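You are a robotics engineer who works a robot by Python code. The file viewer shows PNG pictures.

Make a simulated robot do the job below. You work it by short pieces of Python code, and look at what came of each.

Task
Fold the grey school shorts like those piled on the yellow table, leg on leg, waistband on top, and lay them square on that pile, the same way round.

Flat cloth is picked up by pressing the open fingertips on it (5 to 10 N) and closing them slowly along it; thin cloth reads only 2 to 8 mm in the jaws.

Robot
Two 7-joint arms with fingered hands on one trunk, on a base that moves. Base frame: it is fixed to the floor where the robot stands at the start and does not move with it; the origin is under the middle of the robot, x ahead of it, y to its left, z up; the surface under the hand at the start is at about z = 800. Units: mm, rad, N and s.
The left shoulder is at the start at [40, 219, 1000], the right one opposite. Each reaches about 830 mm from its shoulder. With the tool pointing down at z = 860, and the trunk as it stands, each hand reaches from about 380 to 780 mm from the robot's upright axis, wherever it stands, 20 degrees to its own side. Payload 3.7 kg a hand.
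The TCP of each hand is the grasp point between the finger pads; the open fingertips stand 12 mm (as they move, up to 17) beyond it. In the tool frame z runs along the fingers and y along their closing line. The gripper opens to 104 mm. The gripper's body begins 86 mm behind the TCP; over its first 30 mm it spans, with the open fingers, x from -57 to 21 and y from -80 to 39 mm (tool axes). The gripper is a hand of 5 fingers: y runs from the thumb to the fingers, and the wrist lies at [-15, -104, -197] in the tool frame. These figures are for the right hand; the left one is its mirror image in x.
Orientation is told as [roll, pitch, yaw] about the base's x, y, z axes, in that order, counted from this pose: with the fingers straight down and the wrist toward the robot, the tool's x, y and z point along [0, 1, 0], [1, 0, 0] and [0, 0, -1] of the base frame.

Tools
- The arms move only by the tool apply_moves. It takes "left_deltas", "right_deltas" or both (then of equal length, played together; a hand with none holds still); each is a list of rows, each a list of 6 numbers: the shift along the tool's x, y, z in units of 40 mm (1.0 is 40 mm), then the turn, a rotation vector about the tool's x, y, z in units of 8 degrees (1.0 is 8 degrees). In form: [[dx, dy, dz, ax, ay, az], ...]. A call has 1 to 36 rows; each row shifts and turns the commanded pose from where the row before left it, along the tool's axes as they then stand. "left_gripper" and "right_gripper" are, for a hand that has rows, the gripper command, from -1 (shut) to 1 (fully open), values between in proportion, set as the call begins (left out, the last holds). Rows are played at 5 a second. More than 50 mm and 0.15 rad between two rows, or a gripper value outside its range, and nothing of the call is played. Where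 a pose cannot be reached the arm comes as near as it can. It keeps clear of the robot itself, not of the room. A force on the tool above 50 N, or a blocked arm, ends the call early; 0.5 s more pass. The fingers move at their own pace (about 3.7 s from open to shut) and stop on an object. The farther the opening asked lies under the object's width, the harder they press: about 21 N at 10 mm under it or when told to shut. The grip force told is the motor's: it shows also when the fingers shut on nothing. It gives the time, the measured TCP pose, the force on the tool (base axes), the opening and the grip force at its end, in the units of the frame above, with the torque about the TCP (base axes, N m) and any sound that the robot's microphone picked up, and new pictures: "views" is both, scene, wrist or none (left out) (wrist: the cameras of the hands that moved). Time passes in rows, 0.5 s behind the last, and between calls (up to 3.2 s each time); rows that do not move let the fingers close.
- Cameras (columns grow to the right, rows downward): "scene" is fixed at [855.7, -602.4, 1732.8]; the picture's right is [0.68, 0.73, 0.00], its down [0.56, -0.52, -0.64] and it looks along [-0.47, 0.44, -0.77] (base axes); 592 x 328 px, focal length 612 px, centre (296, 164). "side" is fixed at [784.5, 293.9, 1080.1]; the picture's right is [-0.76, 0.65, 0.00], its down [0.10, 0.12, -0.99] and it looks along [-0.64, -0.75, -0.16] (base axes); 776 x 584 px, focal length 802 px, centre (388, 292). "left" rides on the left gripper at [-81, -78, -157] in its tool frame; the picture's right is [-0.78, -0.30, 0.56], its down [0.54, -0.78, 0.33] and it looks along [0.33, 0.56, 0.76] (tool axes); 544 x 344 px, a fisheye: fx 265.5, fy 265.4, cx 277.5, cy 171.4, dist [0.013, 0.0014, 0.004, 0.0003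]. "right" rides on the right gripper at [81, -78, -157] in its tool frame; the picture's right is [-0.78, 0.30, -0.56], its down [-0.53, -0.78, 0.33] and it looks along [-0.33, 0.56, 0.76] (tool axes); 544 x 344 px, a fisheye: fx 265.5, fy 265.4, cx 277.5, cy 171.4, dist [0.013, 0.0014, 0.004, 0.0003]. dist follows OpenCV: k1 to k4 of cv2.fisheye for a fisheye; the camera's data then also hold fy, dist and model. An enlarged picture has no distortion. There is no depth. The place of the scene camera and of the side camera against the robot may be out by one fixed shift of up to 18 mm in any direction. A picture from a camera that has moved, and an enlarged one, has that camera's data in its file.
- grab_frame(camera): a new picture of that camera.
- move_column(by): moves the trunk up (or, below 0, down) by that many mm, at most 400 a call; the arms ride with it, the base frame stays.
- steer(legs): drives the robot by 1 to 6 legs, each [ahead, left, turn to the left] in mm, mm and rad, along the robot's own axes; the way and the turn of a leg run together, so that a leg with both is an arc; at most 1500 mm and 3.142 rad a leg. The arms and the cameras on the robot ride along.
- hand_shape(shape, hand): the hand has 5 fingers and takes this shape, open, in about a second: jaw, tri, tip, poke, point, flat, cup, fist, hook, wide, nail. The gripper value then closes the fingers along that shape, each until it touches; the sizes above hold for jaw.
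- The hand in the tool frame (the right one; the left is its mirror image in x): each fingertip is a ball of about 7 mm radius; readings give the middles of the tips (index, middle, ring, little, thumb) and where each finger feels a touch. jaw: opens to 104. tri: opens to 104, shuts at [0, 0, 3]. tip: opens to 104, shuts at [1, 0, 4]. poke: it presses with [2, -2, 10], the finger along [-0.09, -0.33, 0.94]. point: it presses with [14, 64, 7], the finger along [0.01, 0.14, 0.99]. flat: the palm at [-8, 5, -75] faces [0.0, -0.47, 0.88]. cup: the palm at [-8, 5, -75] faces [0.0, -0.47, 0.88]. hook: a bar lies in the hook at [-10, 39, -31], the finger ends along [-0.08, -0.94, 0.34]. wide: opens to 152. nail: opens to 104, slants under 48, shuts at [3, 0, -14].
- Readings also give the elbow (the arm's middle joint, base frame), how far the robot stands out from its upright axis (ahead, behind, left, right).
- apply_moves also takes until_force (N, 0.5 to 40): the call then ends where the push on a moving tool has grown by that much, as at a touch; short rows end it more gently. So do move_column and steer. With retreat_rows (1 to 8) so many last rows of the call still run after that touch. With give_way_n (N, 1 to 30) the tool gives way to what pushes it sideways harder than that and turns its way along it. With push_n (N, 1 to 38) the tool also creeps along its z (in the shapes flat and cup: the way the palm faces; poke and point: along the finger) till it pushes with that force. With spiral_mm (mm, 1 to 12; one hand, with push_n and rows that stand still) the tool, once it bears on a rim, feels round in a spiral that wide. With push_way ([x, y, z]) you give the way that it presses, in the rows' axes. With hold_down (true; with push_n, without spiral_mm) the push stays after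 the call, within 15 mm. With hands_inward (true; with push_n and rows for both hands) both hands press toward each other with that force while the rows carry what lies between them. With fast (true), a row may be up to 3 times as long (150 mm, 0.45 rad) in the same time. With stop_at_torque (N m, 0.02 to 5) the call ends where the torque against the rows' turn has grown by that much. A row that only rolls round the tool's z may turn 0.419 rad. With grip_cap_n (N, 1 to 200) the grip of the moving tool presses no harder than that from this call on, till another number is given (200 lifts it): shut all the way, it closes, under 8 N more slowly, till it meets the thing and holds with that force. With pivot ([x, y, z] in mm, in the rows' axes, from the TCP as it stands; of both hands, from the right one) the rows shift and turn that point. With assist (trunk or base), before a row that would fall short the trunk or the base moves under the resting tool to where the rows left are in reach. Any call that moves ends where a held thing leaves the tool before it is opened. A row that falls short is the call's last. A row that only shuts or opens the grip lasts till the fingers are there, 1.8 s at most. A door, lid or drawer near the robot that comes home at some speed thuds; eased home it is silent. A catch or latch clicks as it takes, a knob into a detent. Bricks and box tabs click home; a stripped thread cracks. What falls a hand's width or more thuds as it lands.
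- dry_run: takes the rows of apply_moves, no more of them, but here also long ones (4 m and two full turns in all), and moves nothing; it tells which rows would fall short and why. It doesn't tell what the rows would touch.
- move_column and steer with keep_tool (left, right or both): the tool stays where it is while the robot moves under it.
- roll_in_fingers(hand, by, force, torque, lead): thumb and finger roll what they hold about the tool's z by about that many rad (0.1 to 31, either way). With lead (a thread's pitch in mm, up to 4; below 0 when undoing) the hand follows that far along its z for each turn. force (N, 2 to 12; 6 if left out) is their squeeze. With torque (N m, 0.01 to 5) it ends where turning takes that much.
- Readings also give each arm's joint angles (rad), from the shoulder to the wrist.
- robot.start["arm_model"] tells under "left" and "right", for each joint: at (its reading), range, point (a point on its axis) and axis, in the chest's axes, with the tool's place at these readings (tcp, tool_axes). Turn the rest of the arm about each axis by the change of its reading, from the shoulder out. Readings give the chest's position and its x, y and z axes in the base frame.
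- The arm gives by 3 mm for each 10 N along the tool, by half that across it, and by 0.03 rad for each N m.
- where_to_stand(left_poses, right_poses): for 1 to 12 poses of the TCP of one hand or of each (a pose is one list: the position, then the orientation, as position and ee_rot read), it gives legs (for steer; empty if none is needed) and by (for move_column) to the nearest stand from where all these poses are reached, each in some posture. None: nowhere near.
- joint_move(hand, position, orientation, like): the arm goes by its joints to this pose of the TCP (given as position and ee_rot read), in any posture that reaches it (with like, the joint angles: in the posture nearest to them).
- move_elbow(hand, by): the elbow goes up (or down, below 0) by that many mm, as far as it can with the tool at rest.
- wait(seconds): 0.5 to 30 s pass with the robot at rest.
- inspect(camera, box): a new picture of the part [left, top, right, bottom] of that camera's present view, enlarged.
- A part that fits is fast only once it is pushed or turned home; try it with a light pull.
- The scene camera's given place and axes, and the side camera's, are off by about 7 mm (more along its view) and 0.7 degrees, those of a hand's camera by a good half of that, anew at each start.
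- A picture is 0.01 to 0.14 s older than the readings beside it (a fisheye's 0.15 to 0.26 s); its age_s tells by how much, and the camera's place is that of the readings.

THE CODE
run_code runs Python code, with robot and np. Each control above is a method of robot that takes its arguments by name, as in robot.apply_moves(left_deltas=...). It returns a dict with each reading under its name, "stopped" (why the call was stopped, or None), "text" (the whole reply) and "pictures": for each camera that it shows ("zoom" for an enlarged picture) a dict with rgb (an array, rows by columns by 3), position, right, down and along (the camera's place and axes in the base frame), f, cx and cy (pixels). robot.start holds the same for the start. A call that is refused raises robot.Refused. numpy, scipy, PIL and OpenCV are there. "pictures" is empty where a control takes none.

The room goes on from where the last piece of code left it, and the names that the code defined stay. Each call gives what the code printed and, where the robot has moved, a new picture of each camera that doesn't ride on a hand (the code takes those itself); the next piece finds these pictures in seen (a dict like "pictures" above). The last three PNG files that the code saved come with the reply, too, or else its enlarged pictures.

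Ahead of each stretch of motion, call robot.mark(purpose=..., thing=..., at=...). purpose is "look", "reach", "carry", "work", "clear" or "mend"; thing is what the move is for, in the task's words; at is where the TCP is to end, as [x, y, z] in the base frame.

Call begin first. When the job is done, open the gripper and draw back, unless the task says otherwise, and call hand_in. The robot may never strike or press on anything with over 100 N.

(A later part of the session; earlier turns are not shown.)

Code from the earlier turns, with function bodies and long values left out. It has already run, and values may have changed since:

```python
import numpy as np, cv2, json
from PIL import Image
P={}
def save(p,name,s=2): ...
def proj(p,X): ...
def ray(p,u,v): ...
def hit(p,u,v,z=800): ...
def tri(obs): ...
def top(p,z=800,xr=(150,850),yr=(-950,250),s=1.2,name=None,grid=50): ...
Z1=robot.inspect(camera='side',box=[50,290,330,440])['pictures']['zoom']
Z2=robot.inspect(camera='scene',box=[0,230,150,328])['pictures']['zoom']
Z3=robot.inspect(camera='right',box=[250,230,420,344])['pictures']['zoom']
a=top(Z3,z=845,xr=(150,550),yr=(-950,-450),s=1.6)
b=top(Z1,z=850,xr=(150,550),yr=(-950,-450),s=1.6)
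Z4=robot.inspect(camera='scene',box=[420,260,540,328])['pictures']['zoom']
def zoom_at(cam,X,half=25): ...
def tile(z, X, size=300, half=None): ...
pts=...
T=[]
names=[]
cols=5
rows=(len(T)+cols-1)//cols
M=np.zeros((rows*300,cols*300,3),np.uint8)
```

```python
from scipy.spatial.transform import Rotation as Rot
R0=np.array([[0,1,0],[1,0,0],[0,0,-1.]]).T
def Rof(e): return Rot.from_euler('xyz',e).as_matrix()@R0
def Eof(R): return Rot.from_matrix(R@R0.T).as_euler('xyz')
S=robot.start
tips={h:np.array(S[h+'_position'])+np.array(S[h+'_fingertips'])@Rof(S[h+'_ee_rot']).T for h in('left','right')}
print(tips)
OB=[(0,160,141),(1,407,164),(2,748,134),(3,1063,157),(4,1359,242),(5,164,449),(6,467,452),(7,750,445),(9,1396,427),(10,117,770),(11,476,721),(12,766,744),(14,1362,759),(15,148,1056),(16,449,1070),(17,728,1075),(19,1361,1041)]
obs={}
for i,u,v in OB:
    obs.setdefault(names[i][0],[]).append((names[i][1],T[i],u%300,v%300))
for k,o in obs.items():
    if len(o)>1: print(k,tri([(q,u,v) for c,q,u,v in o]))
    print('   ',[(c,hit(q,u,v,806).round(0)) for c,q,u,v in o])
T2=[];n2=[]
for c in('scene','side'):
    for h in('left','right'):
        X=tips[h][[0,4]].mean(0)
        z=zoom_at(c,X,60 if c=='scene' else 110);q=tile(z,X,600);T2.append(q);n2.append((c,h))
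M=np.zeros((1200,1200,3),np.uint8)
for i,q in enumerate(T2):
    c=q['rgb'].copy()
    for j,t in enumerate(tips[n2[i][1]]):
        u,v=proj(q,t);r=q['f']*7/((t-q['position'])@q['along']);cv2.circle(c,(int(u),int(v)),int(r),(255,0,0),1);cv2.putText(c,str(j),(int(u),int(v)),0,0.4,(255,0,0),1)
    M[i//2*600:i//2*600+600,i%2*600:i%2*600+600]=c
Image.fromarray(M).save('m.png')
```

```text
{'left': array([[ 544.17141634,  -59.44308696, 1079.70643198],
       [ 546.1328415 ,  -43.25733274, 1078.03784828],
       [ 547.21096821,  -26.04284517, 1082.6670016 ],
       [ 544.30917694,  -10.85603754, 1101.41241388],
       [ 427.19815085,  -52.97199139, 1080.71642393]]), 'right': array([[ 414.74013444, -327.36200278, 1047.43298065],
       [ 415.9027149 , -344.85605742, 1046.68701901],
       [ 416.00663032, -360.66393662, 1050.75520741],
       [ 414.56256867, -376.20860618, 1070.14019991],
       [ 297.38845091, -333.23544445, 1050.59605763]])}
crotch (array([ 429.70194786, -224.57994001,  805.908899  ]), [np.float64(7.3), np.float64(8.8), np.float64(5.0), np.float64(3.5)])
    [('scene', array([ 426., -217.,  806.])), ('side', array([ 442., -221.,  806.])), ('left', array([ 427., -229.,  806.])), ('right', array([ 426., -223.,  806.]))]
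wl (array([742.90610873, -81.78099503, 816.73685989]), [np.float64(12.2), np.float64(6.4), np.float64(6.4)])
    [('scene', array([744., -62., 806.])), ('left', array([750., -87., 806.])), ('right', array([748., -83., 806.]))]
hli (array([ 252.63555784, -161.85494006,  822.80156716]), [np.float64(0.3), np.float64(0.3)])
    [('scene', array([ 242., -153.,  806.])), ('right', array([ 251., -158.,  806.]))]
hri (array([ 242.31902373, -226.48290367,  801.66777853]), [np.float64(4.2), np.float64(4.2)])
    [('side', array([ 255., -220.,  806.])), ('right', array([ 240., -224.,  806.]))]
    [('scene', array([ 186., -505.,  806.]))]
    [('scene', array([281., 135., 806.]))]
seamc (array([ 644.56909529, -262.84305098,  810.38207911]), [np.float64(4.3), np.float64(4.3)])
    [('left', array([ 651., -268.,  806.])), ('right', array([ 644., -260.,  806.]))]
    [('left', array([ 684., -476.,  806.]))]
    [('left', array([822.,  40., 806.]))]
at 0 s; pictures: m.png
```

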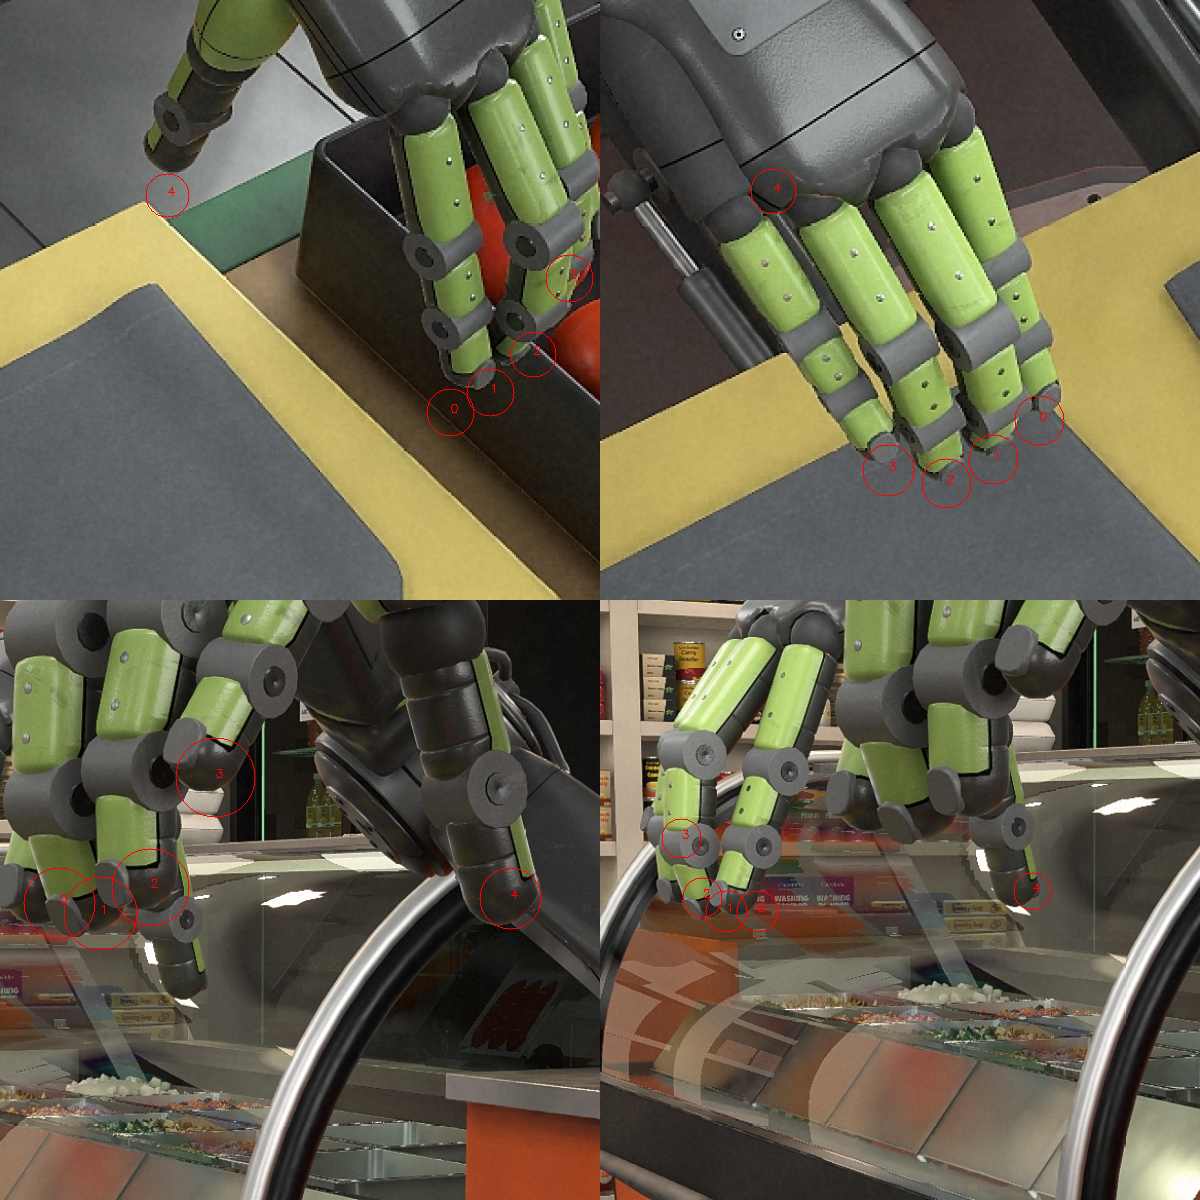

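```python
from scipy.optimize import least_squares
cams=['scene','side','left','right']
def corr(p,d):
    q=dict(p);R=Rot.from_rotvec(d[3:]).as_matrix()
    q['position']=p['position']+d[:3]
    for k in('right','down','along'): q[k]=R@p[k]
    return q
known=[('scene',T2[0],171,148,tips['left'][4]),('scene',T2[0],468,366,tips['left'][0]),
('scene',T2[1],437,392,tips['right'][0]),('scene',T2[1],277,440,tips['right'][3]),
('side',T2[2],503,293,tips['left'][4]),('side',T2[2],207,157,tips['left'][3]),('side',T2[2],150,272,tips['left'][2]),
('side',T2[3],419,286,tips['right'][4]),('side',T2[3],138,296,tips['right'][0])]
ob2={k:o for k,o in obs.items() if len(o)>1}
ob2['tfl']=[('left',T[19],161,141),('scene',P['scene'],1424/2.5-0.3,733/2.5-0.3)]
ob2['plab']=[('left',T[5],62,96),('right',T[6],178,72)]
keys=list(ob2)
def perp(q,u,v,X):
    d=ray(q,u,v);w=X-q['position'];return w-d*(w@d)
def res(x):
    D={c:x[6*i:6*i+6] for i,c in enumerate(cams)};Xs=x[24:].reshape(-1,3);r=[]
    for c in cams:
        f=c in('scene','side');r+=list(D[c][:3]/(9 if f else 3.5));r+=list(D[c][3:]/(0.009 if f else 0.006))
    for c,q,u,v,X in known: r+=list(perp(corr(q,D[c]),u,v,X)/3)
    for k,X in zip(keys,Xs):
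        for c,q,u,v in ob2[k]: r+=list(perp(corr(q,D[c]),u,v,X)/1.5)
        if k in('crotch','hli','hri','seamc'): r.append((X[2]-Xs[0][2])/2)
        if k=='tfl': r.append((X[2]-Xs[0][2]+5)/2)
    r.append((Xs[0][2]-805)/6)
    return np.array(r)
x0=np.concatenate([np.zeros(24)]+[tri([(q,u,v) for c,q,u,v in ob2[k]])[0] for k in keys])
sol=least_squares(res,x0);x=sol.x
DC={c:x[6*i:6*i+6] for i,c in enumerate(cams)}
np.set_printoptions(suppress=True,precision=3,linewidth=160)
print(DC,sol.cost);print(dict(zip(keys,x[24:].reshape(-1,3).round(1))))
for k in('hro','hlo','wr'):
    c,q,u,v=obs[k][0];print(k,hit(corr(q,DC[c]),u,v,808))
# table front edge
ps=corr(P['scene'],DC['scene'])
a=hit(ps,905/2.5,236/2.5,800);b=hit(ps,0,671/2.5,800);print(a,b,np.degrees(np.arctan2((a-b)[0],(a-b)[1])))
# pile
z1=corr(Z1,DC['side']);z2=corr(Z2,DC['scene']);z3=corr(Z3,DC['right'])
print('pile bottom far-left',hit(z1,70,434,800),'bottom near-left',hit(z1,680,351,801))
print('top near-left',tri([(z1,700,252),(z2,208,113)]))
print('hem corner',tri([(z1,163,200),(z3,424,431)]))
print('hem meets',tri([(z1,181,221),(z3,367,379)]))
```

```text
{'scene': array([-2.626, -2.17 , -9.151, -0.013,  0.004, -0.019]), 'side': array([-6.237, -8.006, -2.575,  0.005,  0.007, -0.006]), 'left': array([ 1.342,  2.338, -3.721,  0.001,  0.003,  0.007]), 'right': array([ 1.251, -1.503,  0.851, -0.004,  0.   ,  0.007])} 17.849839776885116
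{'crotch': array([ 429.4, -225.9,  803.7]), 'wl': array([749. , -82. , 803.8]), 'hli': array([ 251.2, -161.1,  804.1]), 'hri': array([ 240.2, -227. ,  803.4]), 'seamc': array([ 649.4, -261.5,  803.6]), 'tfl': array([817.3,  45.5, 802.1]), 'plab': array([812.5, -51.9, 806.9])}
hro [ 188.437 -507.644  808.   ]
hlo [299.73 117.07 808.  ]
wr [ 681.65 -465.49  808.  ]
[258.246 156.652 800.   ] [ 105.431 -606.54   800.   ] 11.322705506395122
pile bottom far-left [ 476.441 -586.584  800.   ] bottom near-left [ 220.711 -531.005  801.   ]
top near-left (array([ 208.949, -529.48 ,  846.607]), [np.float64(1.4), np.float64(1.4)])
hem corner (array([ 334.916, -844.068,  836.768]), [np.float64(2.7), np.float64(2.7)])
hem meets (array([ 352.034, -773.899,  838.027]), [np.float64(0.1), np.float64(0.1)])
at 0 s; pictures: none, as the robot has not moved
```

```python
TH=np.radians(-9.4);U=np.array([np.cos(TH),np.sin(TH),0]);V=np.array([-np.sin(TH),np.cos(TH),0]);Zv=np.array([0,0,1.])
def W(u,v,z): return u*U+v*V+z*Zv
def UV(X): X=np.asarray(X,float);return np.array([X@U,X@V,X[2]])
def topu(p,z=803,ur=(180,830),vr=(-920,230),s=1.3,name=None,grid=50):
    us=np.arange(ur[1],ur[0],-1/s);vs=np.arange(vr[1],vr[0],-1/s)
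    Vv,Uu=np.meshgrid(vs,us)
    X=Uu[...,None]*U+Vv[...,None]*V+z*Zv
    uv=np.nan_to_num(proj(p,X),nan=-10)
    im=np.ascontiguousarray(cv2.remap(p['rgb'].astype(np.uint8),uv[...,0].astype(np.float32),uv[...,1].astype(np.float32),cv2.INTER_CUBIC))
    if grid:
        ov=im.copy()
        for x in range(int(np.ceil(ur[0]/grid)*grid),ur[1],grid):
            r=int(round((ur[1]-x)*s)); cv2.line(ov,(0,r),(im.shape[1],r),(0,255,255),1)
            for m in(im,ov): cv2.putText(m,str(x),(2,r-2),0,0.4,(255,0,0),1)
        for y in range(int(np.ceil(vr[0]/grid)*grid),vr[1],grid):
            c=int(round((vr[1]-y)*s)); cv2.line(ov,(c,0),(c,im.shape[0]),(0,255,255),1)
            for m in(im,ov): cv2.putText(m,str(y),(c+2,12),0,0.4,(255,0,0),1)
        im=cv2.addWeighted(im,0.78,ov,0.22,0)
    if name: Image.fromarray(im).save(name)
    return im
PC={c:corr(P[c],DC[c]) for c in cams}
topu(PC['scene'],name='t1.png')
topu(PC['right'],name='t2.png')
a=topu(z3,z=843,ur=(250,620),vr=(-850,-430),s=1.8);b=topu(z1,z=843,ur=(250,620),vr=(-850,-430),s=1.8)
Image.fromarray(np.hstack([a,b])).save('t3.png')
for k,X in zip(keys,x[24:].reshape(-1,3)): print(k,UV(X).round(0))
for k in('hro','hlo','wr'):
    c,q,u,v=obs[k][0];print(k,UV(hit(corr(q,DC[c]),u,v,805)).round(0))
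```

```text
crotch [ 461. -153.  804.]
wl [752.  41. 804.]
hli [ 274. -118.  804.]
hri [ 274. -185.  803.]
seamc [ 683. -152.  804.]
tfl [799. 178. 802.]
plab [810.  82. 807.]
hro [ 267. -470.  805.]
hlo [274. 166. 805.]
wr [ 751. -350.  805.]
at 0 s; pictures: t1.png, t2.png, t3.png
```

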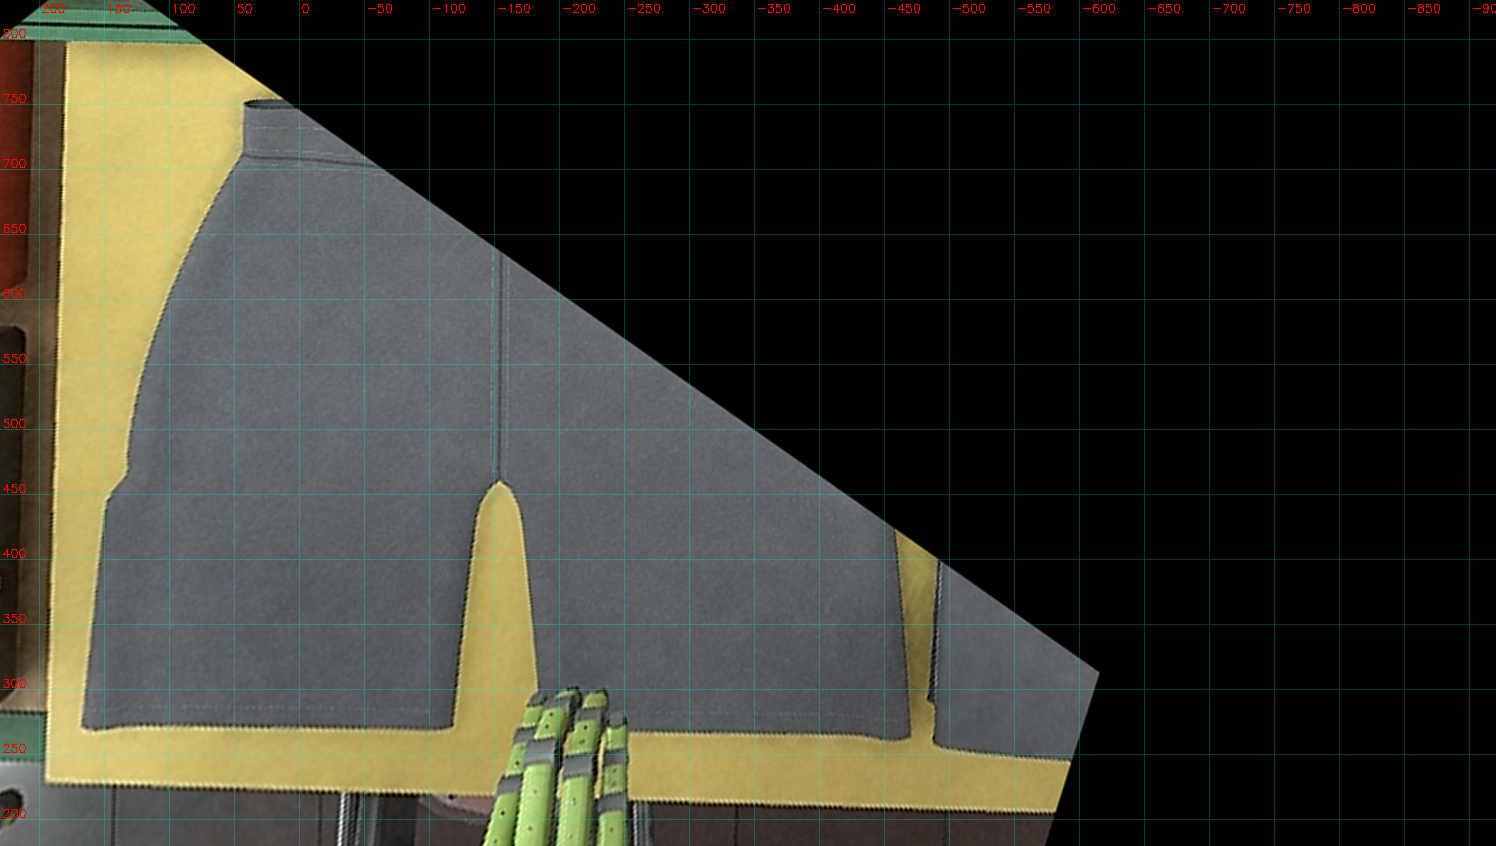

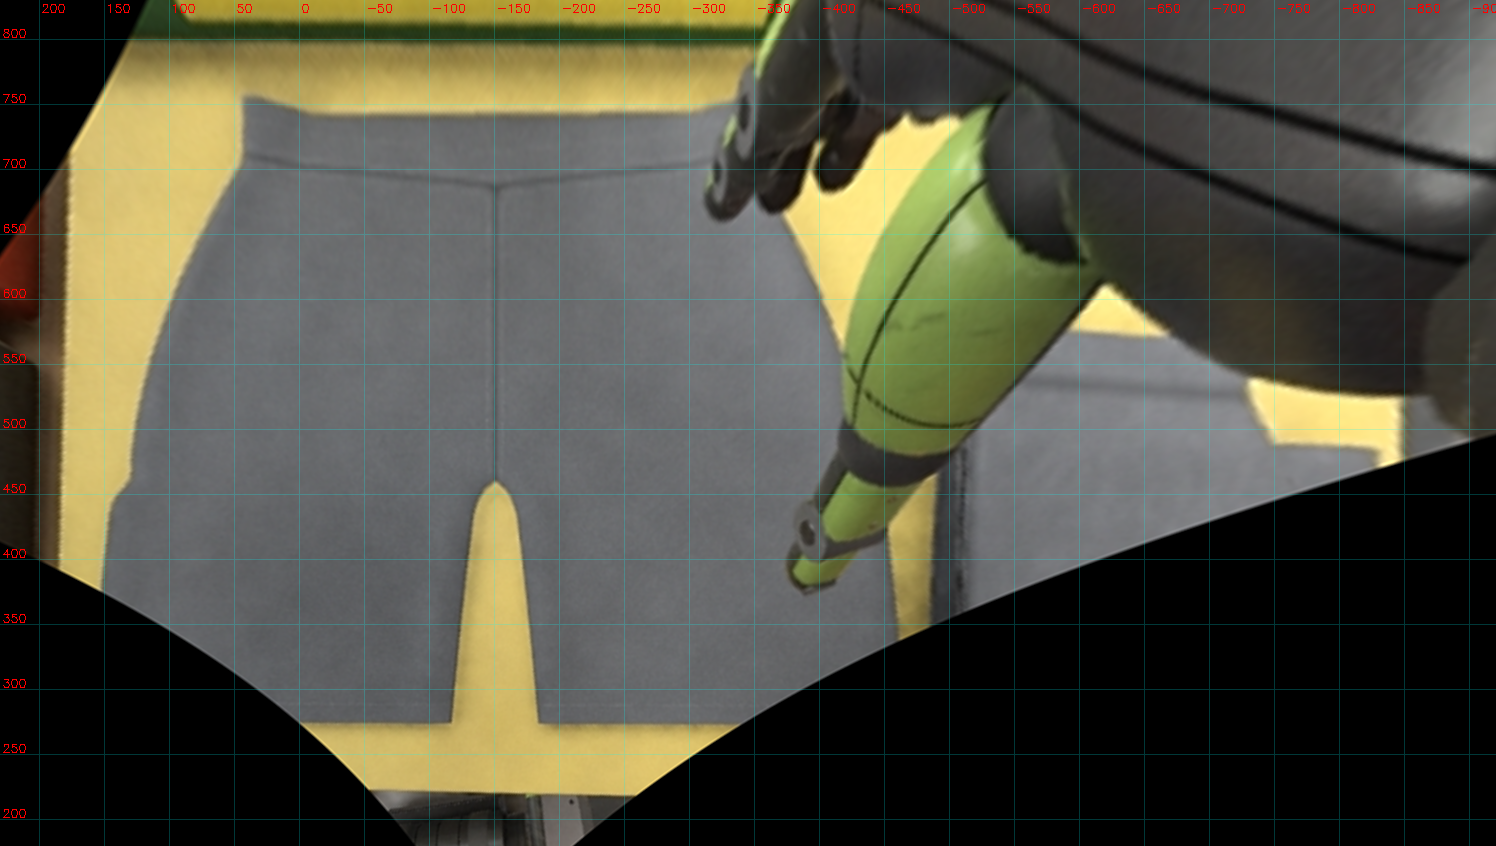

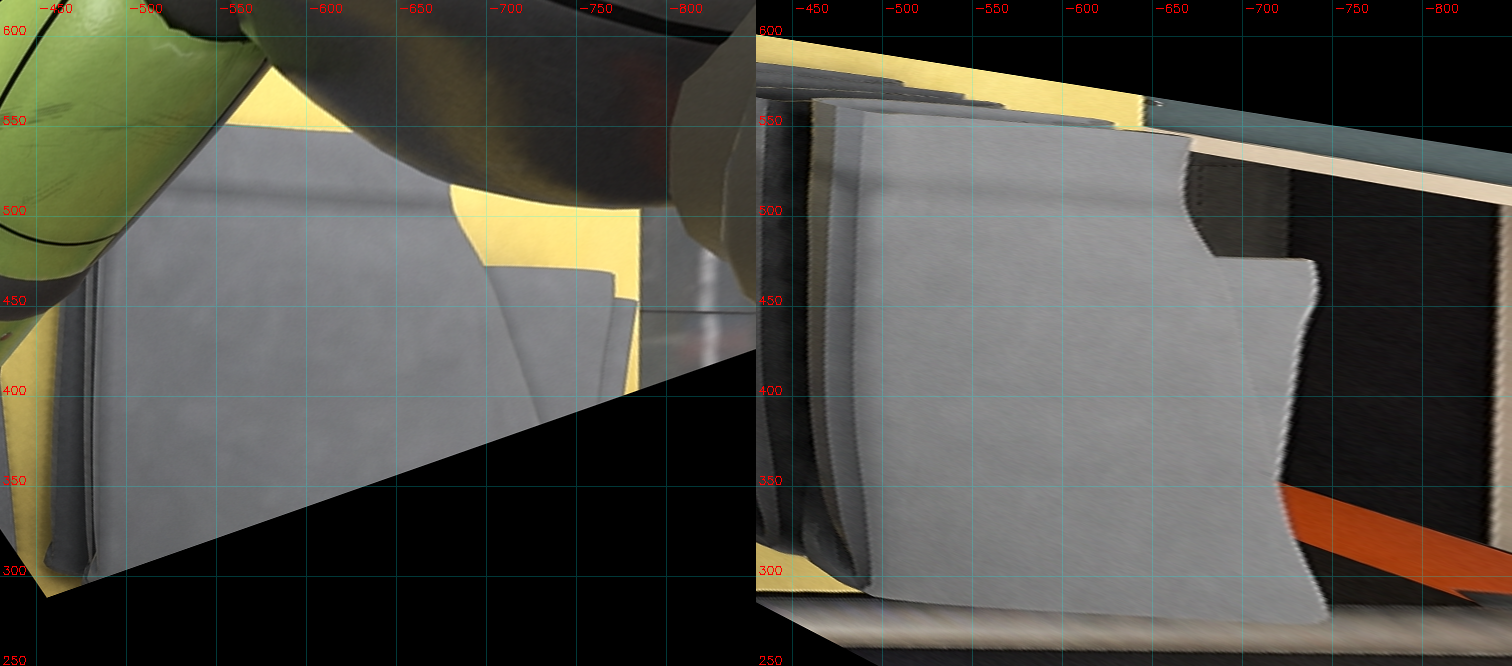

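```python
for uv in[(0,191),(100,150),(307,59)]: print('counter foot',UV(hit(PC['scene'],*uv,0)).round(0),UV(hit(PC['scene'],*uv,100)).round(0))
# counter top corner in side cam
for uv in[(441,232),(540,247),(361,372)]:
    d=ray(PC['side'],*uv);print(uv,[UV(PC['side']['position']+d*t).round(0) for t in(1500,1800,2100,2400)])
# rail height
print('rail top',UV(hit(PC['left'],598/2.5,272/2.5,880)),UV(hit(PC['left'],598/2.5,272/2.5,870)))
AM=robot.start['arm_model']
def fk(h,q,full=False):
    m=AM[h];R=np.eye(3);t=np.zeros(3);pts=[];axs=[]
    for i in range(7):
        p=np.array(m['point'][i]);a=np.array(m['axis'][i]);a=a/np.linalg.norm(a)
        pts.append(R@p+t);axs.append(R@a)
        Ri=Rot.from_rotvec(a*(q[i]-m['at'][i])).as_matrix()
        t=t+R@(p-Ri@p);R=R@Ri
    Tm=np.array(m['tool_axes']).T
    X=R@np.array(m['tcp'])+t;RR=R@Tm
    return (X,RR,np.array(pts),np.array(axs)) if full else (X,RR)
for h in('left','right'):
    X,R,p,a=fk(h,AM[h]['at'],True);print(h,X,(p-X)@R)
print(robot.start['text'])
Z5=robot.inspect(camera='scene',box=[130,60,330,200])['pictures']['zoom'];save(Z5,'t1.png',2)
```

```text
counter foot [-748. -590.   -0.] [-650. -582.  100.]
counter foot [-722. -221.    0.] [-626. -235.  100.]
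counter foot [-691.  708.   -0.] [-596.  640.  100.]
(441, 232) [array([-145., -810.,  956.]), array([ -318., -1053.,   932.]), array([ -491., -1297.,   908.]), array([ -664., -1541.,   883.])]
(540, 247) [array([-285., -694.,  932.]), array([-486., -914.,  903.]), array([ -688., -1135.,   874.]), array([ -889., -1355.,   845.])]
(361, 372) [array([   2., -851.,  698.]), array([ -142., -1103.,   622.]), array([ -286., -1355.,   546.]), array([ -430., -1607.,   470.])]
rail top [852.715 199.247 880.   ] [864.684 206.601 870.   ]
left [485.4 -49.7  85. ] [[ 200.967 -446.766   83.609]
 [ 269.467 -447.04    83.263]
 [ 277.755 -367.199   32.07 ]
 [ 277.498 -181.36   -91.122]
 [ 198.274 -145.764 -131.426]
 [  15.001 -104.465 -197.256]
 [  14.919  -71.341 -153.37 ]]
right [ 355.8 -329.4   54.2] [[ 181.798 -315.375   55.768]
 [ 113.298 -315.575   55.86 ]
 [  28.509 -326.219   13.791]
 [-165.477 -335.014  -95.599]
 [-127.024 -257.584 -137.038]
 [ -14.948 -104.407 -197.295]
 [ -15.022  -71.391 -153.402]]
clock: 0.0
left_position: [486.6, -53.8, 1083.0]
left_ee_rot: [-0.004, 0.002, -0.004]
left_contact_force: [0.0, 0.0, 0.0]
left_torque: [0.0, 0.0, 0.0]
left_width: 103.6
left_grip_force: 0.0
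left_shape: jaw
left_fingertips: [[-5.4, 57.6, 3.2], [10.8, 59.5, 4.8], [28.0, 60.5, 0.1], [43.1, 57.5, -18.7], [0.6, -59.4, 2.4]]
left_joint angles: [2.14, 0.087, -1.391, 1.297, 1.452, -1.71, 1.194]
left_elbow: [306.0, 226.9, 1173.9]
right_position: [356.9, -333.5, 1051.3]
right_ee_rot: [0.002, 0.01, 0.004]
right_contact_force: [0.0, 0.0, 0.0]
right_torque: [0.0, 0.0, 0.0]
right_width: 103.6
right_grip_force: 0.1
right_shape: jaw
right_fingertips: [[5.9, 57.9, 3.3], [-11.6, 59.0, 4.0], [-27.4, 59.0, -0.1], [-42.9, 57.3, -19.5], [0.5, -59.5, 1.3]]
right_joint angles: [0.232, 2.044, 0.41, 2.042, 1.948, -1.347, 0.614]
right_elbow: [22.9, -498.1, 1151.9]
trunk travel left (down, up): [-237.0, 235.0]
robot x, y, heading: [-0.2, -1.0, -0.0]
stands out: [560.0, 420.0, 290.0, 580.0]
chest position: [0.6, -1.8, 999.1]
chest axes: [[1.0, 0.0, -0.0006], [0.0, 1.0, 0.0019], [0.0006, -0.0019, 1.0]]
at 0 s; pictures: t1.png
```

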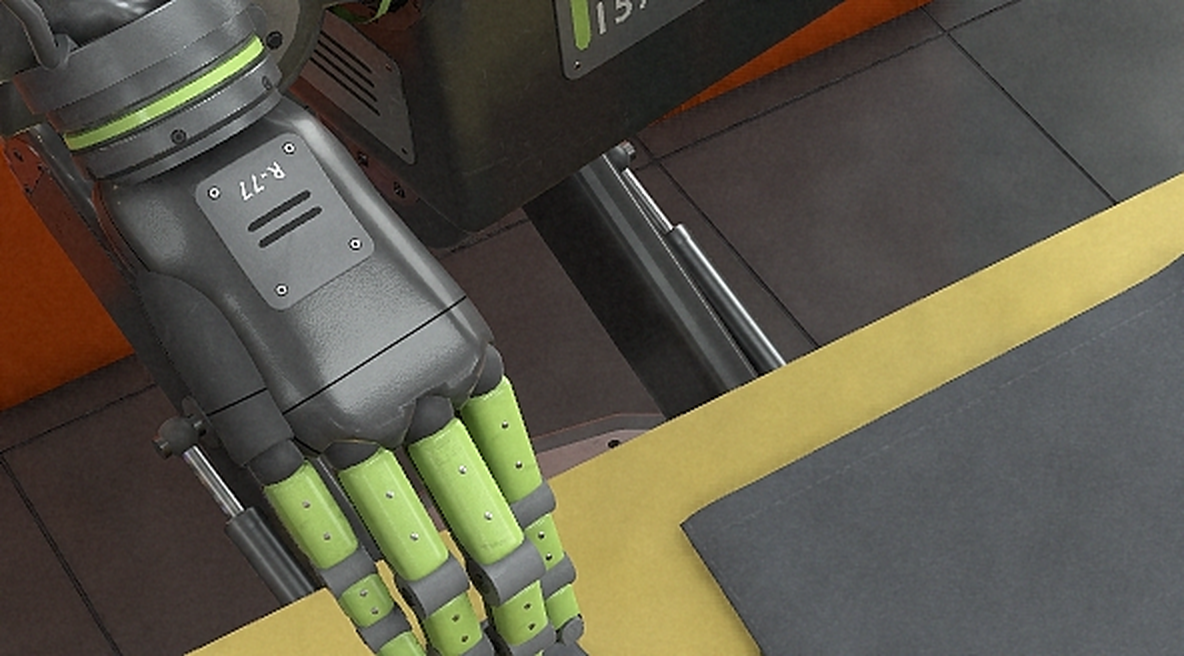

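```python
import time
def rv(a,t):
    a=np.asarray(a,float);c,s=np.cos(t),np.sin(t);K=np.array([[0,-a[2],a[1]],[a[2],0,-a[0]],[-a[1],a[0],0]]);return np.eye(3)+s*K+(1-c)*K@K
MM={h:dict(p=np.array(AM[h]['point']),a=np.array([np.array(a)/np.linalg.norm(a) for a in AM[h]['axis']]),at=np.array(AM[h]['at']),rg=np.array(AM[h]['range']),tcp=np.array(AM[h]['tcp']),T=Rot.from_matrix(np.array(AM[h]['tool_axes']).T).as_matrix()) for h in AM}
def fk(h,q):
    m=MM[h];R=np.eye(3);t=np.zeros(3);pts=np.zeros((7,3));axs=np.zeros((7,3))
    for i in range(7):
        p=m['p'][i];a=m['a'][i];pts[i]=R@p+t;axs[i]=R@a
        Ri=rv(a,q[i]-m['at'][i]);t=t+R@(p-Ri@p);R=R@Ri
    return R@m['tcp']+t,R@m['T'],pts,axs
def logR(R):
    w=np.array([R[2,1]-R[1,2],R[0,2]-R[2,0],R[1,0]-R[0,1]])/2;s=np.linalg.norm(w);c=(np.trace(R)-1)/2
    return w if s<1e-8 else w/s*np.arctan2(s,c)
def ik(h,X,R,q0,n=60,null=0.15):
    q=np.array(q0,float);rg=MM[h]['rg'];mid=rg.mean(1);hw=(rg[:,1]-rg[:,0])/2
    for it in range(n):
        x,r,p,a=fk(h,q);e=np.concatenate([(X-x)/300,logR(R@r.T)])
        J=np.vstack([np.cross(a,x-p).T/300,a.T]);Ji=J.T@np.linalg.inv(J@J.T+1e-3*np.eye(6))
        g=-((q-mid)/hw)**5*null*(it<n-8)
        dq=Ji@e+(np.eye(7)-Ji@J)@g;m=np.abs(dq).max()
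        if m>0.3:dq*=0.3/m
        q=np.clip(q+dq,rg[:,0]+0.02,rg[:,1]-0.02)
        if m<1e-3:break
    x,r,p,a=fk(h,q)
    return q,np.linalg.norm(X-x)+300*np.linalg.norm(logR(R@r.T)),np.min(np.minimum(q-rg[:,0],rg[:,1]-q))
d2r=np.radians
def Rt(yaw,lean=0,side=0):
    # table frame: yaw about z; then lean (wrist toward -u); then side (wrist toward -v)
    return rv([1,0,0],d2r(side))@rv([0,1,0],-d2r(lean))@rv([0,0,1],d2r(yaw))@R0
RTB=rv([0,0,1],TH)
def tochest(st,X,R):
    Rz=rv([0,0,1],-d2r(st[2]));return Rz@(np.array(X,float)-[st[0],st[1],st[3]]),Rz@R
def caps(h,q):
    x,r,p,a=fk(h,q);sg=1 if h=='right' else -1
    return [(p[1],p[3],60),(p[3],p[5],50),(p[5],x+r@[-15*sg,-10,-90],48),(x+r@[-15*sg,-10,-90],x+r@[-15*sg,0,-20],45),(p[6],x+r@[81*sg,-78,-157],28)]
def segd(a,b,c,d):
    t=np.linspace(0,1,9)[:,None];A=a+(b-a)*t;B=c+(d-c)*t
    return np.linalg.norm(A[:,None]-B[None],axis=2).min()
def clear(ql,qr):
    return min(segd(a,b,c,d)-r-s for a,b,r in caps('left',ql) for c,d,s in caps('right',qr))
def chestclear(h,q):
    m=1e9
    for a,b,r in caps(h,q)[1:]:
        A=a+(b-a)*np.linspace(0,1,7)[:,None];dd=np.maximum(np.maximum([-120,-150,-400]-A,A-[110,150,150]),0);m=min(m,np.linalg.norm(dd,axis=1).min()-r)
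    return m
def solve(h,st,X,R,q0=None):
    Xc,Rc=tochest(st,X,R)
    seeds=[q0] if q0 is not None else [MM[h]['at'],MM['right']['at'] if h=='left' else MM['left']['at']]
    return min([ik(h,Xc,Rc,s) for s in seeds],key=lambda r:(r[1]>3,-r[2]))
print(Rt(0,30,0)@[0,0,-1],Rt(0,0,30)@[0,0,-1])
print(fk('left',MM['right']['at'])[:2])
t=time.time()
for st in[(0,0,9.4,1000),(0,-150,9.4,1000),(0,-150,25,1000),(-50,-150,25,1000),(0,-200,35,1000),(-50,-100,35,1050)]:
    for lean in(0,30):
        a=solve('left',st,[300,145,812],Rt(-80,0));b=solve('right',st,[722,20,812],Rt(75,lean))
        print(st,lean,'L',a[0].round(2),round(a[1]),round(a[2],2),'R',b[0].round(2),round(b[1]),round(b[2],2),round(clear(a[0],b[0])),round(chestclear('left',a[0])))
print(time.time()-t)
```

```text
[-0.5    0.     0.866] [ 0.    -0.5    0.866]
(array([355.761, 333.539,  52.84 ]), array([[ 0.003,  1.   , -0.01 ],
       [ 1.   , -0.003, -0.001],
       [-0.001, -0.01 , -1.   ]]))
(0, 0, 9.4, 1000) 0 L [ 1.33  0.96 -1.26  2.27  1.72 -1.13 -0.3 ] 0 0.24 R [-1.13  2.55  0.99  0.75  2.7  -0.96 -1.06] 352 0.02 318 102
(0, 0, 9.4, 1000) 30 L [ 1.33  0.96 -1.26  2.27  1.72 -1.13 -0.3 ] 0 0.24 R [ 1.39  0.41 -1.28  1.02  1.42 -0.76 -0.79] 0 0.81 235 102
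(0, -150, 9.4, 1000) 0 L [ 1.24  1.34 -1.16  2.09  2.03 -1.25 -0.88] 0 0.43 R [ 1.48 -0.1  -1.23  0.35  1.66 -1.13 -0.82] 90 0.3 242 200
(0, -150, 9.4, 1000) 30 L [ 1.24  1.34 -1.16  2.09  2.03 -1.25 -0.88] 0 0.43 R [ 1.46 -0.1  -1.26  0.44  1.4  -0.71 -0.88] 0 0.3 235 200
(0, -150, 25, 1000) 0 L [ 1.32  0.89 -1.21  1.85  1.97 -1.37 -0.91] 0 0.64 R [ 1.56  0.06 -1.15  0.05  1.67 -1.19 -0.98] 23 0.02 275 216
(0, -150, 25, 1000) 30 L [ 1.32  0.89 -1.21  1.85  1.97 -1.37 -0.91] 0 0.64 R [ 1.42  0.47 -1.36  1.08  1.16 -0.74 -0.37] 0 0.88 235 216
(-50, -150, 25, 1000) 0 L [ 1.35  0.74 -1.22  1.65  1.95 -1.4  -0.96] 0 0.61 R [ 1.55  0.08 -1.2   0.05  1.74 -1.18 -1.02] 71 0.02 251 254
(-50, -150, 25, 1000) 30 L [ 1.35  0.74 -1.22  1.65  1.95 -1.4  -0.96] 0 0.61 R [ 1.43  0.31 -1.26  0.67  1.36 -0.72 -0.75] 0 0.64 235 254
(0, -200, 35, 1000) 0 L [ 1.38  0.67 -1.25  1.56  2.   -1.49 -1.12] 0 0.52 R [ 1.53  0.24 -1.05  0.2   1.53 -1.17 -0.84] 5 0.17 292 261
(0, -200, 35, 1000) 30 L [ 1.38  0.67 -1.25  1.56  2.   -1.49 -1.12] 0 0.52 R [ 1.42  0.63 -1.38  1.17  1.06 -0.77 -0.2 ] 0 1.03 235 261
(-50, -100, 35, 1050) 0 L [ 1.28  0.42 -1.29  1.54  1.83 -1.34 -0.97] 0 0.67 R [ 1.4   0.5  -1.1   0.4   1.67 -1.15 -0.95] 23 0.36 279 231
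(-50, -100, 35, 1050) 30 L [ 1.28  0.42 -1.29  1.54  1.83 -1.34 -0.97] 0 0.67 R [ 1.32  0.81 -1.37  1.12  1.3  -0.61 -0.52] 0 1.08 235 231
0.7728791236877441
at 0 s; pictures: none, as the robot has not moved
```

```python
Z6=robot.inspect(camera='right',box=[0,220,124,344])['pictures']['zoom'];save(Z6,'t1.png',1.6)
Z7=robot.inspect(camera='side',box=[500,330,776,584])['pictures']['zoom'];
im=Z7['rgb'].astype(float);Image.fromarray((255*(im/255)**0.5).astype(np.uint8)).save('t2.png')
Z8=robot.inspect(camera='left',box=[120,180,340,344])['pictures']['zoom'];save(Z8,'t3.png',1.6)
for z in (100,200,300,400): print(z,hit(PC['scene'],233,150.5,z).round(0),hit(PC['scene'],222,156,z).round(0))
```

```text
100 [-323.  203.  100.] [-331.  159.  100.]
200 [-251.  153.  200.] [-258.  112.  200.]
300 [-178.  103.  300.] [-185.   65.  300.]
400 [-106.   54.  400.] [-112.   18.  400.]
at 0 s; pictures: t1.png, t2.png, t3.png
```

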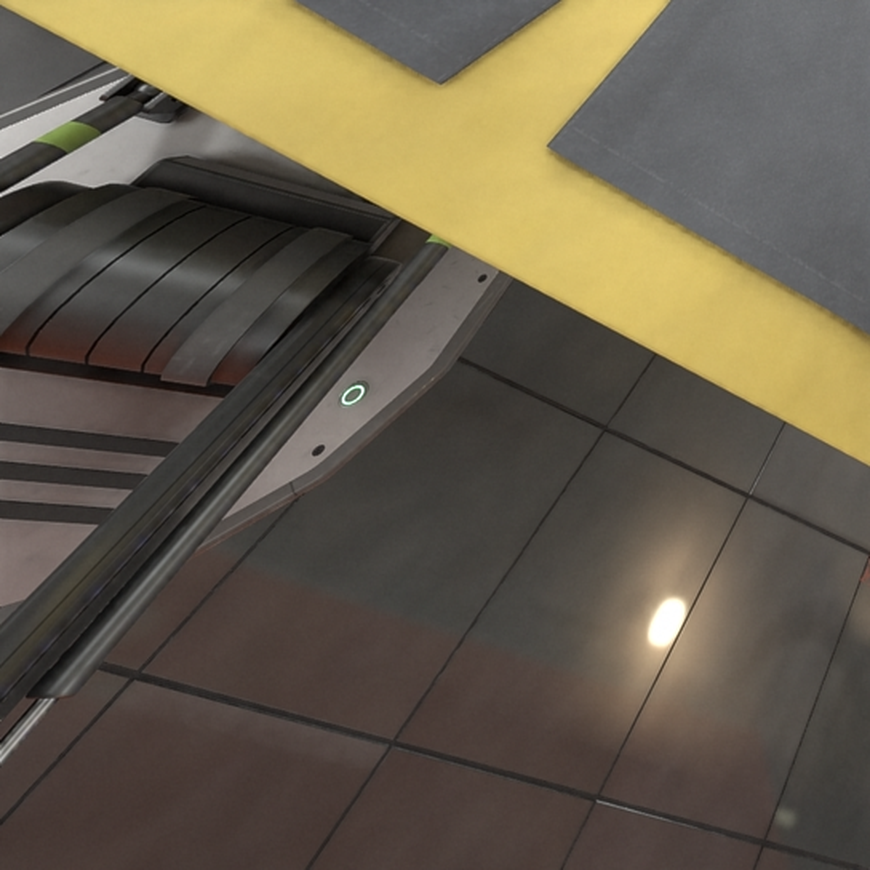

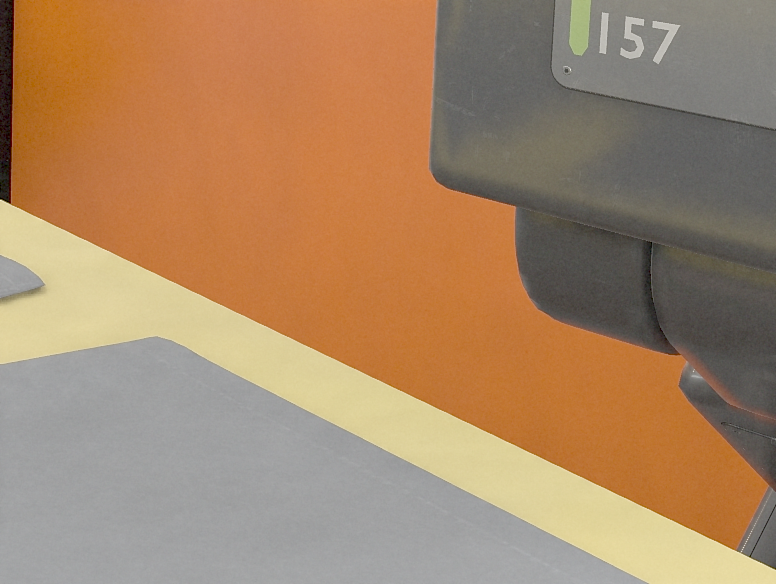

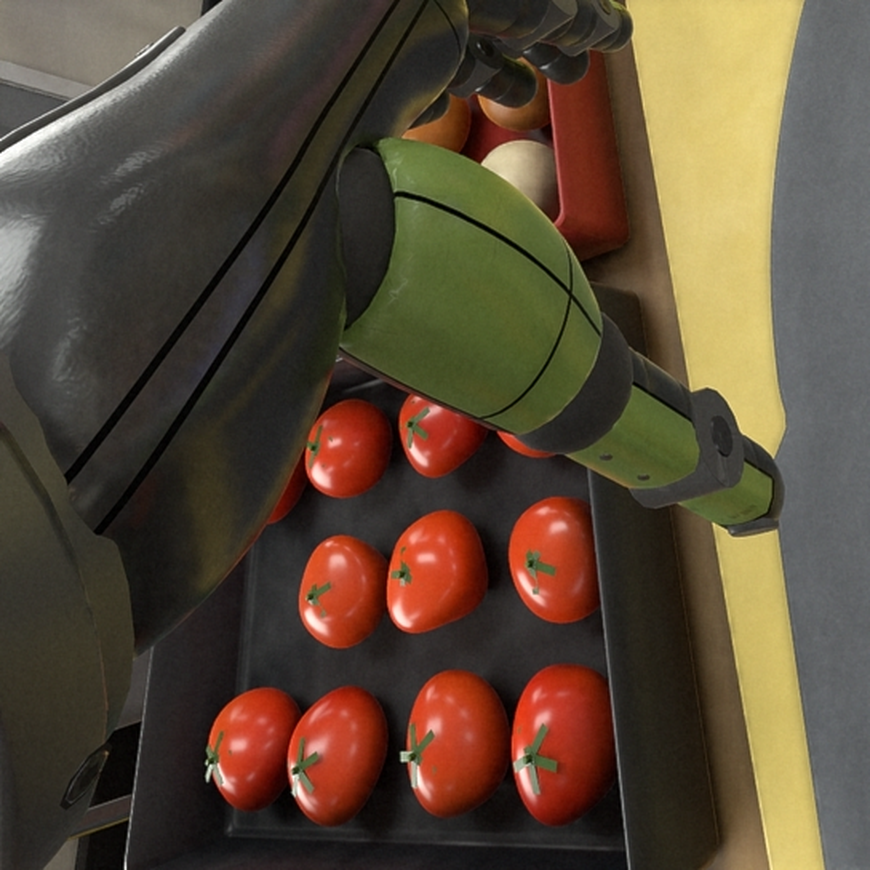

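```python
VC=-152
def arcpose(s,lean=35,uR=718,sideR=30,sideL=20,yR=85,yL=-85,leanL=0):
    a=np.pi*s
    XL=[302,VC+272*np.cos(a),812+268*np.sin(a)];XR=[uR,VC+152*np.cos(a),812+150*np.sin(a)]
    return XL,Rt(yL,leanL,sideL*s),XR,Rt(yR,lean,sideR*s)
def evalst(st,verbose=False,**k):
    ql=qr=None;out=[]
    for s in(0,.25,.5,.75,1):
        XL,RL,XR,RR=arcpose(s,**k)
        ql,el,ml=solve('left',st,XL,RL,ql if ql is not None else [1.3,0.9,-1.2,1.85,1.97,-1.37,-0.9]);qr,er,mr=solve('right',st,XR,RR,qr if qr is not None else [1.42,0.47,-1.36,1.08,1.16,-0.74,-0.37])
        out.append([el,ml,er,mr,clear(ql,qr),chestclear('left',ql)])
        if verbose: print(s,ql.round(2),qr.round(2),np.round(out[-1],2))
    o=np.array(out);return np.array([o[:,0].max(),o[:,1].min(),o[:,2].max(),o[:,3].min(),o[:,4].min(),o[:,5].min()]).round(2)
for u in(0,-40):
  for v in(-220,-270,-320):
    for hd in(10,20,30):
        print((u,v,hd),evalst((u,v,hd,1000)))
```

```text
(0, -220, 10) [  47.89    0.02 1665.54    0.02   37.24   59.13]
(0, -220, 20) [168.6    0.02   0.     0.53  61.86  35.89]
(0, -220, 30) [267.19   0.02   0.     0.86  71.24  36.79]
(0, -270, 10) [ 0.05  0.12 73.93  0.02  0.34 53.13]
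(0, -270, 20) [51.6   0.02  1.31  0.1  34.44 50.56]
(0, -270, 30) [163.28   0.02   0.     0.69  67.88  28.61]
(0, -320, 10) [   0.04    0.2  1657.37    0.02   75.53   57.4 ]
(0, -320, 20) [   0.06    0.11 1636.73    0.02   47.58   33.04]
(0, -320, 30) [52.58  0.02  0.01  0.4  44.86 35.05]
(-40, -220, 10) [  59.8     0.02 1690.96    0.02   79.89   97.68]
(-40, -220, 20) [ 191.52    0.02 1701.67    0.02   56.64   74.3 ]
(-40, -220, 30) [296.49   0.02   0.     0.73 113.73  88.28]
(-40, -270, 10) [   0.06    0.11 1683.19    0.02   73.22   92.79]
(-40, -270, 20) [  72.12    0.02 1793.62    0.02   69.33   87.18]
(-40, -270, 30) [193.48   0.02   0.     0.34  77.95  63.35]
(-40, -320, 10) [  0.04   0.21 180.6    0.02  -3.66  96.79]
(-40, -320, 20) [   0.06    0.09 1747.13    0.02   84.76   72.55]
(-40, -320, 30) [  83.5     0.02 1736.12    0.02   56.06   84.87]
at 0 s; pictures: none, as the robot has not moved
```

```python
def evalAB(u,v,hd,dv=220,z=1000,verbose=False,lean=25,uR=722,yR=85,yL=-85,sideR=30,sideL=20):
    ql=[1.3,0.9,-1.2,1.85,1.97,-1.37,-0.9];qr=[1.42,0.47,-1.36,1.08,1.16,-0.74,-0.37];out=[]
    aL=np.arccos(dv/2/272);aR=np.arccos(dv/2/152)
    for st,fl,fr,s in[((u,v,hd,z),0,0,0),((u,v,hd,z),aL/2,aR/2,.1),((u,v,hd,z),aL,aR,.2),((u,v-dv,hd,z),np.pi-aL/2,np.pi-aR/2,.6),((u,v-dv,hd,z),np.pi,np.pi,1)]:
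        XL=[302,VC+272*np.cos(fl),812+268*np.sin(fl)];XR=[uR,VC+152*np.cos(fr),812+150*np.sin(fr)]
        ql,el,ml=solve('left',st,XL,Rt(yL,0,sideL*s),ql);qr,er,mr=solve('right',st,XR,Rt(yR,lean,sideR*s),qr)
        out.append([el,ml,er,mr,clear(ql,qr),chestclear('left',ql)])
        if verbose: print(s,ql.round(2),qr.round(2),np.round(out[-1],2))
    o=np.array(out);return np.array([o[:,0].max(),o[:,1].min(),o[:,2].max(),o[:,3].min(),o[:,4].min(),o[:,5].min()]).round(2)
for u in(0,-40):
  for v in(-130,-170,-210):
    for hd in(9.4,18,26):
        print((u,v,hd),evalAB(u,v,hd,lean=30))
```

```text
(0, -130, 9.4) [ 0.03  0.38  0.04  0.39 30.04 63.62]
(0, -130, 18) [ 0.04  0.24  0.01  0.72 40.65 47.07]
(0, -130, 26) [ 0.06  0.11  0.    0.98 42.89 27.93]
(0, -170, 9.4) [ 0.03  0.43 34.94  0.02 50.61 70.15]
(0, -170, 18) [ 0.03  0.36  0.01  0.58 64.28 59.43]
(0, -170, 26) [ 0.04  0.23  0.    0.86 68.03 45.46]
(0, -210, 9.4) [ 0.03  0.38 39.94  0.02 65.41 76.68]
(0, -210, 18) [ 0.03  0.4   0.04  0.4  85.81 71.79]
(0, -210, 26) [ 0.03  0.35  0.01  0.72 92.64 62.99]
(-40, -130, 9.4) [   0.03    0.38 1686.99    0.02   95.43  103.08]
(-40, -130, 18) [ 0.04  0.22  0.02  0.38 13.61 85.11]
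(-40, -130, 26) [ 0.07  0.07  0.    0.79 25.05 65.37]
(-40, -170, 9.4) [  0.03   0.42  64.46   0.02   2.06 109.61]
(-40, -170, 18) [ 0.03  0.34 15.84  0.02 31.28 97.47]
(-40, -170, 26) [ 0.04  0.2   0.01  0.63 46.49 81.41]
(-40, -210, 9.4) [  0.03   0.37  92.79   0.02  15.67 116.14]
(-40, -210, 18) [   0.03    0.38 1870.84    0.02  124.4   109.83]
(-40, -210, 26) [ 0.04  0.31  0.01  0.32 65.8  98.94]
at 0 s; pictures: none, as the robot has not moved
```

```python
ST=dict(robot.start)
def upd(r):
    ST.update({k:v for k,v in r.items() if k not in('pictures',)});return r
def pose(h):  # table frame
    return UV(ST[h+'_position']),RTB.T@Rof(ST[h+'_ee_rot'])
def base():
    x,y,a=ST['robot x, y, heading'];p=UV([x,y,0]);return np.array([p[0],p[1],np.degrees(a-TH),ST['chest position'][2]])
def leg_to(u,v,hd):
    b=base();d=rv([0,0,1],-d2r(b[2]))[:2,:2]@np.array([u-b[0],v-b[1]]);t=d2r(hd-b[2])
    if abs(t)>1e-4: d=np.linalg.solve(np.array([[np.sin(t),-(1-np.cos(t))],[1-np.cos(t),np.sin(t)]])/t,d)
    return [float(d[0]),float(d[1]),float(t)]
def tipsT(h):
    X,R=pose(h);return X+np.array(ST[h+'_fingertips'])@R.T
def show(r=None):
    if r is not None: print('stopped:',r['stopped'])
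    print('base',base().round(1),'t',ST['clock'])
    for h in('left','right'):
        X,R=pose(h);print(h,X.round(1),'z',R[:,2].round(2),'y',R[:,1].round(2),'F',UV(ST[h+'_contact_force']).round(1),'w',ST[h+'_width'],'g',ST[h+'_grip_force'],'q',np.round(ST[h+'_joint angles'],2))
print(evalAB(-15,-195,22,lean=30,verbose=True))
robot.mark(purpose='reach',thing='grey school shorts, left leg',at=list(W(302,150,860)))
lg=leg_to(-15,-195,22);print(lg)
r=upd(robot.steer(legs=[lg]));show(r);print(r['text'])
```

```text
0 [ 1.31  0.92 -1.18  1.76  2.   -1.45 -1.04] [ 1.43  0.17 -1.16  0.61  1.33 -0.84 -0.94] [  0.02   0.56   0.     0.57 246.65 247.53]
0.1 [ 1.66  0.78 -1.17  1.72  2.17 -1.59 -0.77] [ 1.47  0.23 -1.07  0.71  1.3  -0.92 -0.9 ] [  0.03   0.41   0.01   0.63 226.81 212.85]
0.2 [ 1.9   0.44 -1.13  1.61  2.21 -1.6  -0.45] [ 1.5   0.34 -1.03  0.84  1.34 -0.99 -0.87] [  0.03   0.4    0.01   0.74 201.29 166.88]
0.6 [ 1.86  0.16 -1.31  1.73  1.99 -1.39 -0.21] [ 1.24  0.5  -0.85  1.05  1.4  -0.82 -0.92] [  0.02   0.56   0.     0.9  131.86 101.59]
1 [ 1.67 -0.04 -1.55  1.76  1.67 -1.27 -0.08] [ 0.98  0.47 -0.58  1.06  1.52 -0.71 -1.19] [ 0.02  0.37  0.    0.87 73.13 76.18]
[ 0.03  0.37  0.01  0.57 73.13 76.18]
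[-67.0339313643087, -183.06252592911457, 0.21991148575128552]
stopped: None
base [ -14.2 -193.8   22.2  999.2] t 2.2
left [ 455.2  -63.2 1083.3] z [-0. -0. -1.] y [ 0.93  0.37 -0.  ] F [-0.2 -0.2  0.1] w 103.6 g 0.0 q [ 2.14  0.09 -1.39  1.29  1.45 -1.71  1.19]
right [ 439.9 -370.5 1051.5] z [-0.01 -0.   -1.  ] y [ 0.93  0.38 -0.01] F [-0.5 -0.3  0.1] w 103.6 g 0.0 q [ 0.23  2.05  0.41  2.04  1.95 -1.35  0.62]
clock: 2.2
left_position: [438.8, -136.7, 1083.3]
left_ee_rot: [-0.002, 0.002, 0.218]
left_contact_force: [-0.2, -0.2, 0.1]
left_torque: [0.01, -0.01, 0.01]
left_width: 103.6
left_grip_force: 0.0
left_shape: jaw
left_fingertips: [[-5.4, 57.6, 3.2], [10.8, 59.5, 4.8], [28.0, 60.5, 0.1], [43.1, 57.5, -18.7], [0.6, -59.4, 2.4]]
left_joint angles: [2.14, 0.086, -1.391, 1.293, 1.452, -1.712, 1.192]
left_elbow: [200.9, 97.0, 1174.0]
right_position: [373.5, -437.4, 1051.5]
right_ee_rot: [0.002, 0.011, 0.225]
right_contact_force: [-0.5, -0.2, 0.1]
right_torque: [0.04, -0.07, 0.0]
right_width: 103.6
right_grip_force: 0.0
right_shape: jaw
right_fingertips: [[5.9, 57.9, 3.3], [-11.6, 59.0, 4.0], [-27.4, 59.0, -0.1], [-42.9, 57.3, -19.5], [0.5, -59.5, 1.3]]
right_joint angles: [0.232, 2.046, 0.41, 2.042, 1.95, -1.347, 0.616]
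right_elbow: [83.9, -671.9, 1152.1]
trunk travel left (down, up): [-237.0, 235.0]
robot x, y, heading: [-45.7, -188.9, 0.224]
stands out: [560.0, 420.0, 290.0, 580.0]
chest position: [-46.8, -192.8, 999.2]
chest axes: [[0.9755, 0.2198, -0.0005], [-0.2198, 0.9755, 0.0018], [0.0009, -0.0016, 1.0]]
at 2 s; pictures: scene, side
```

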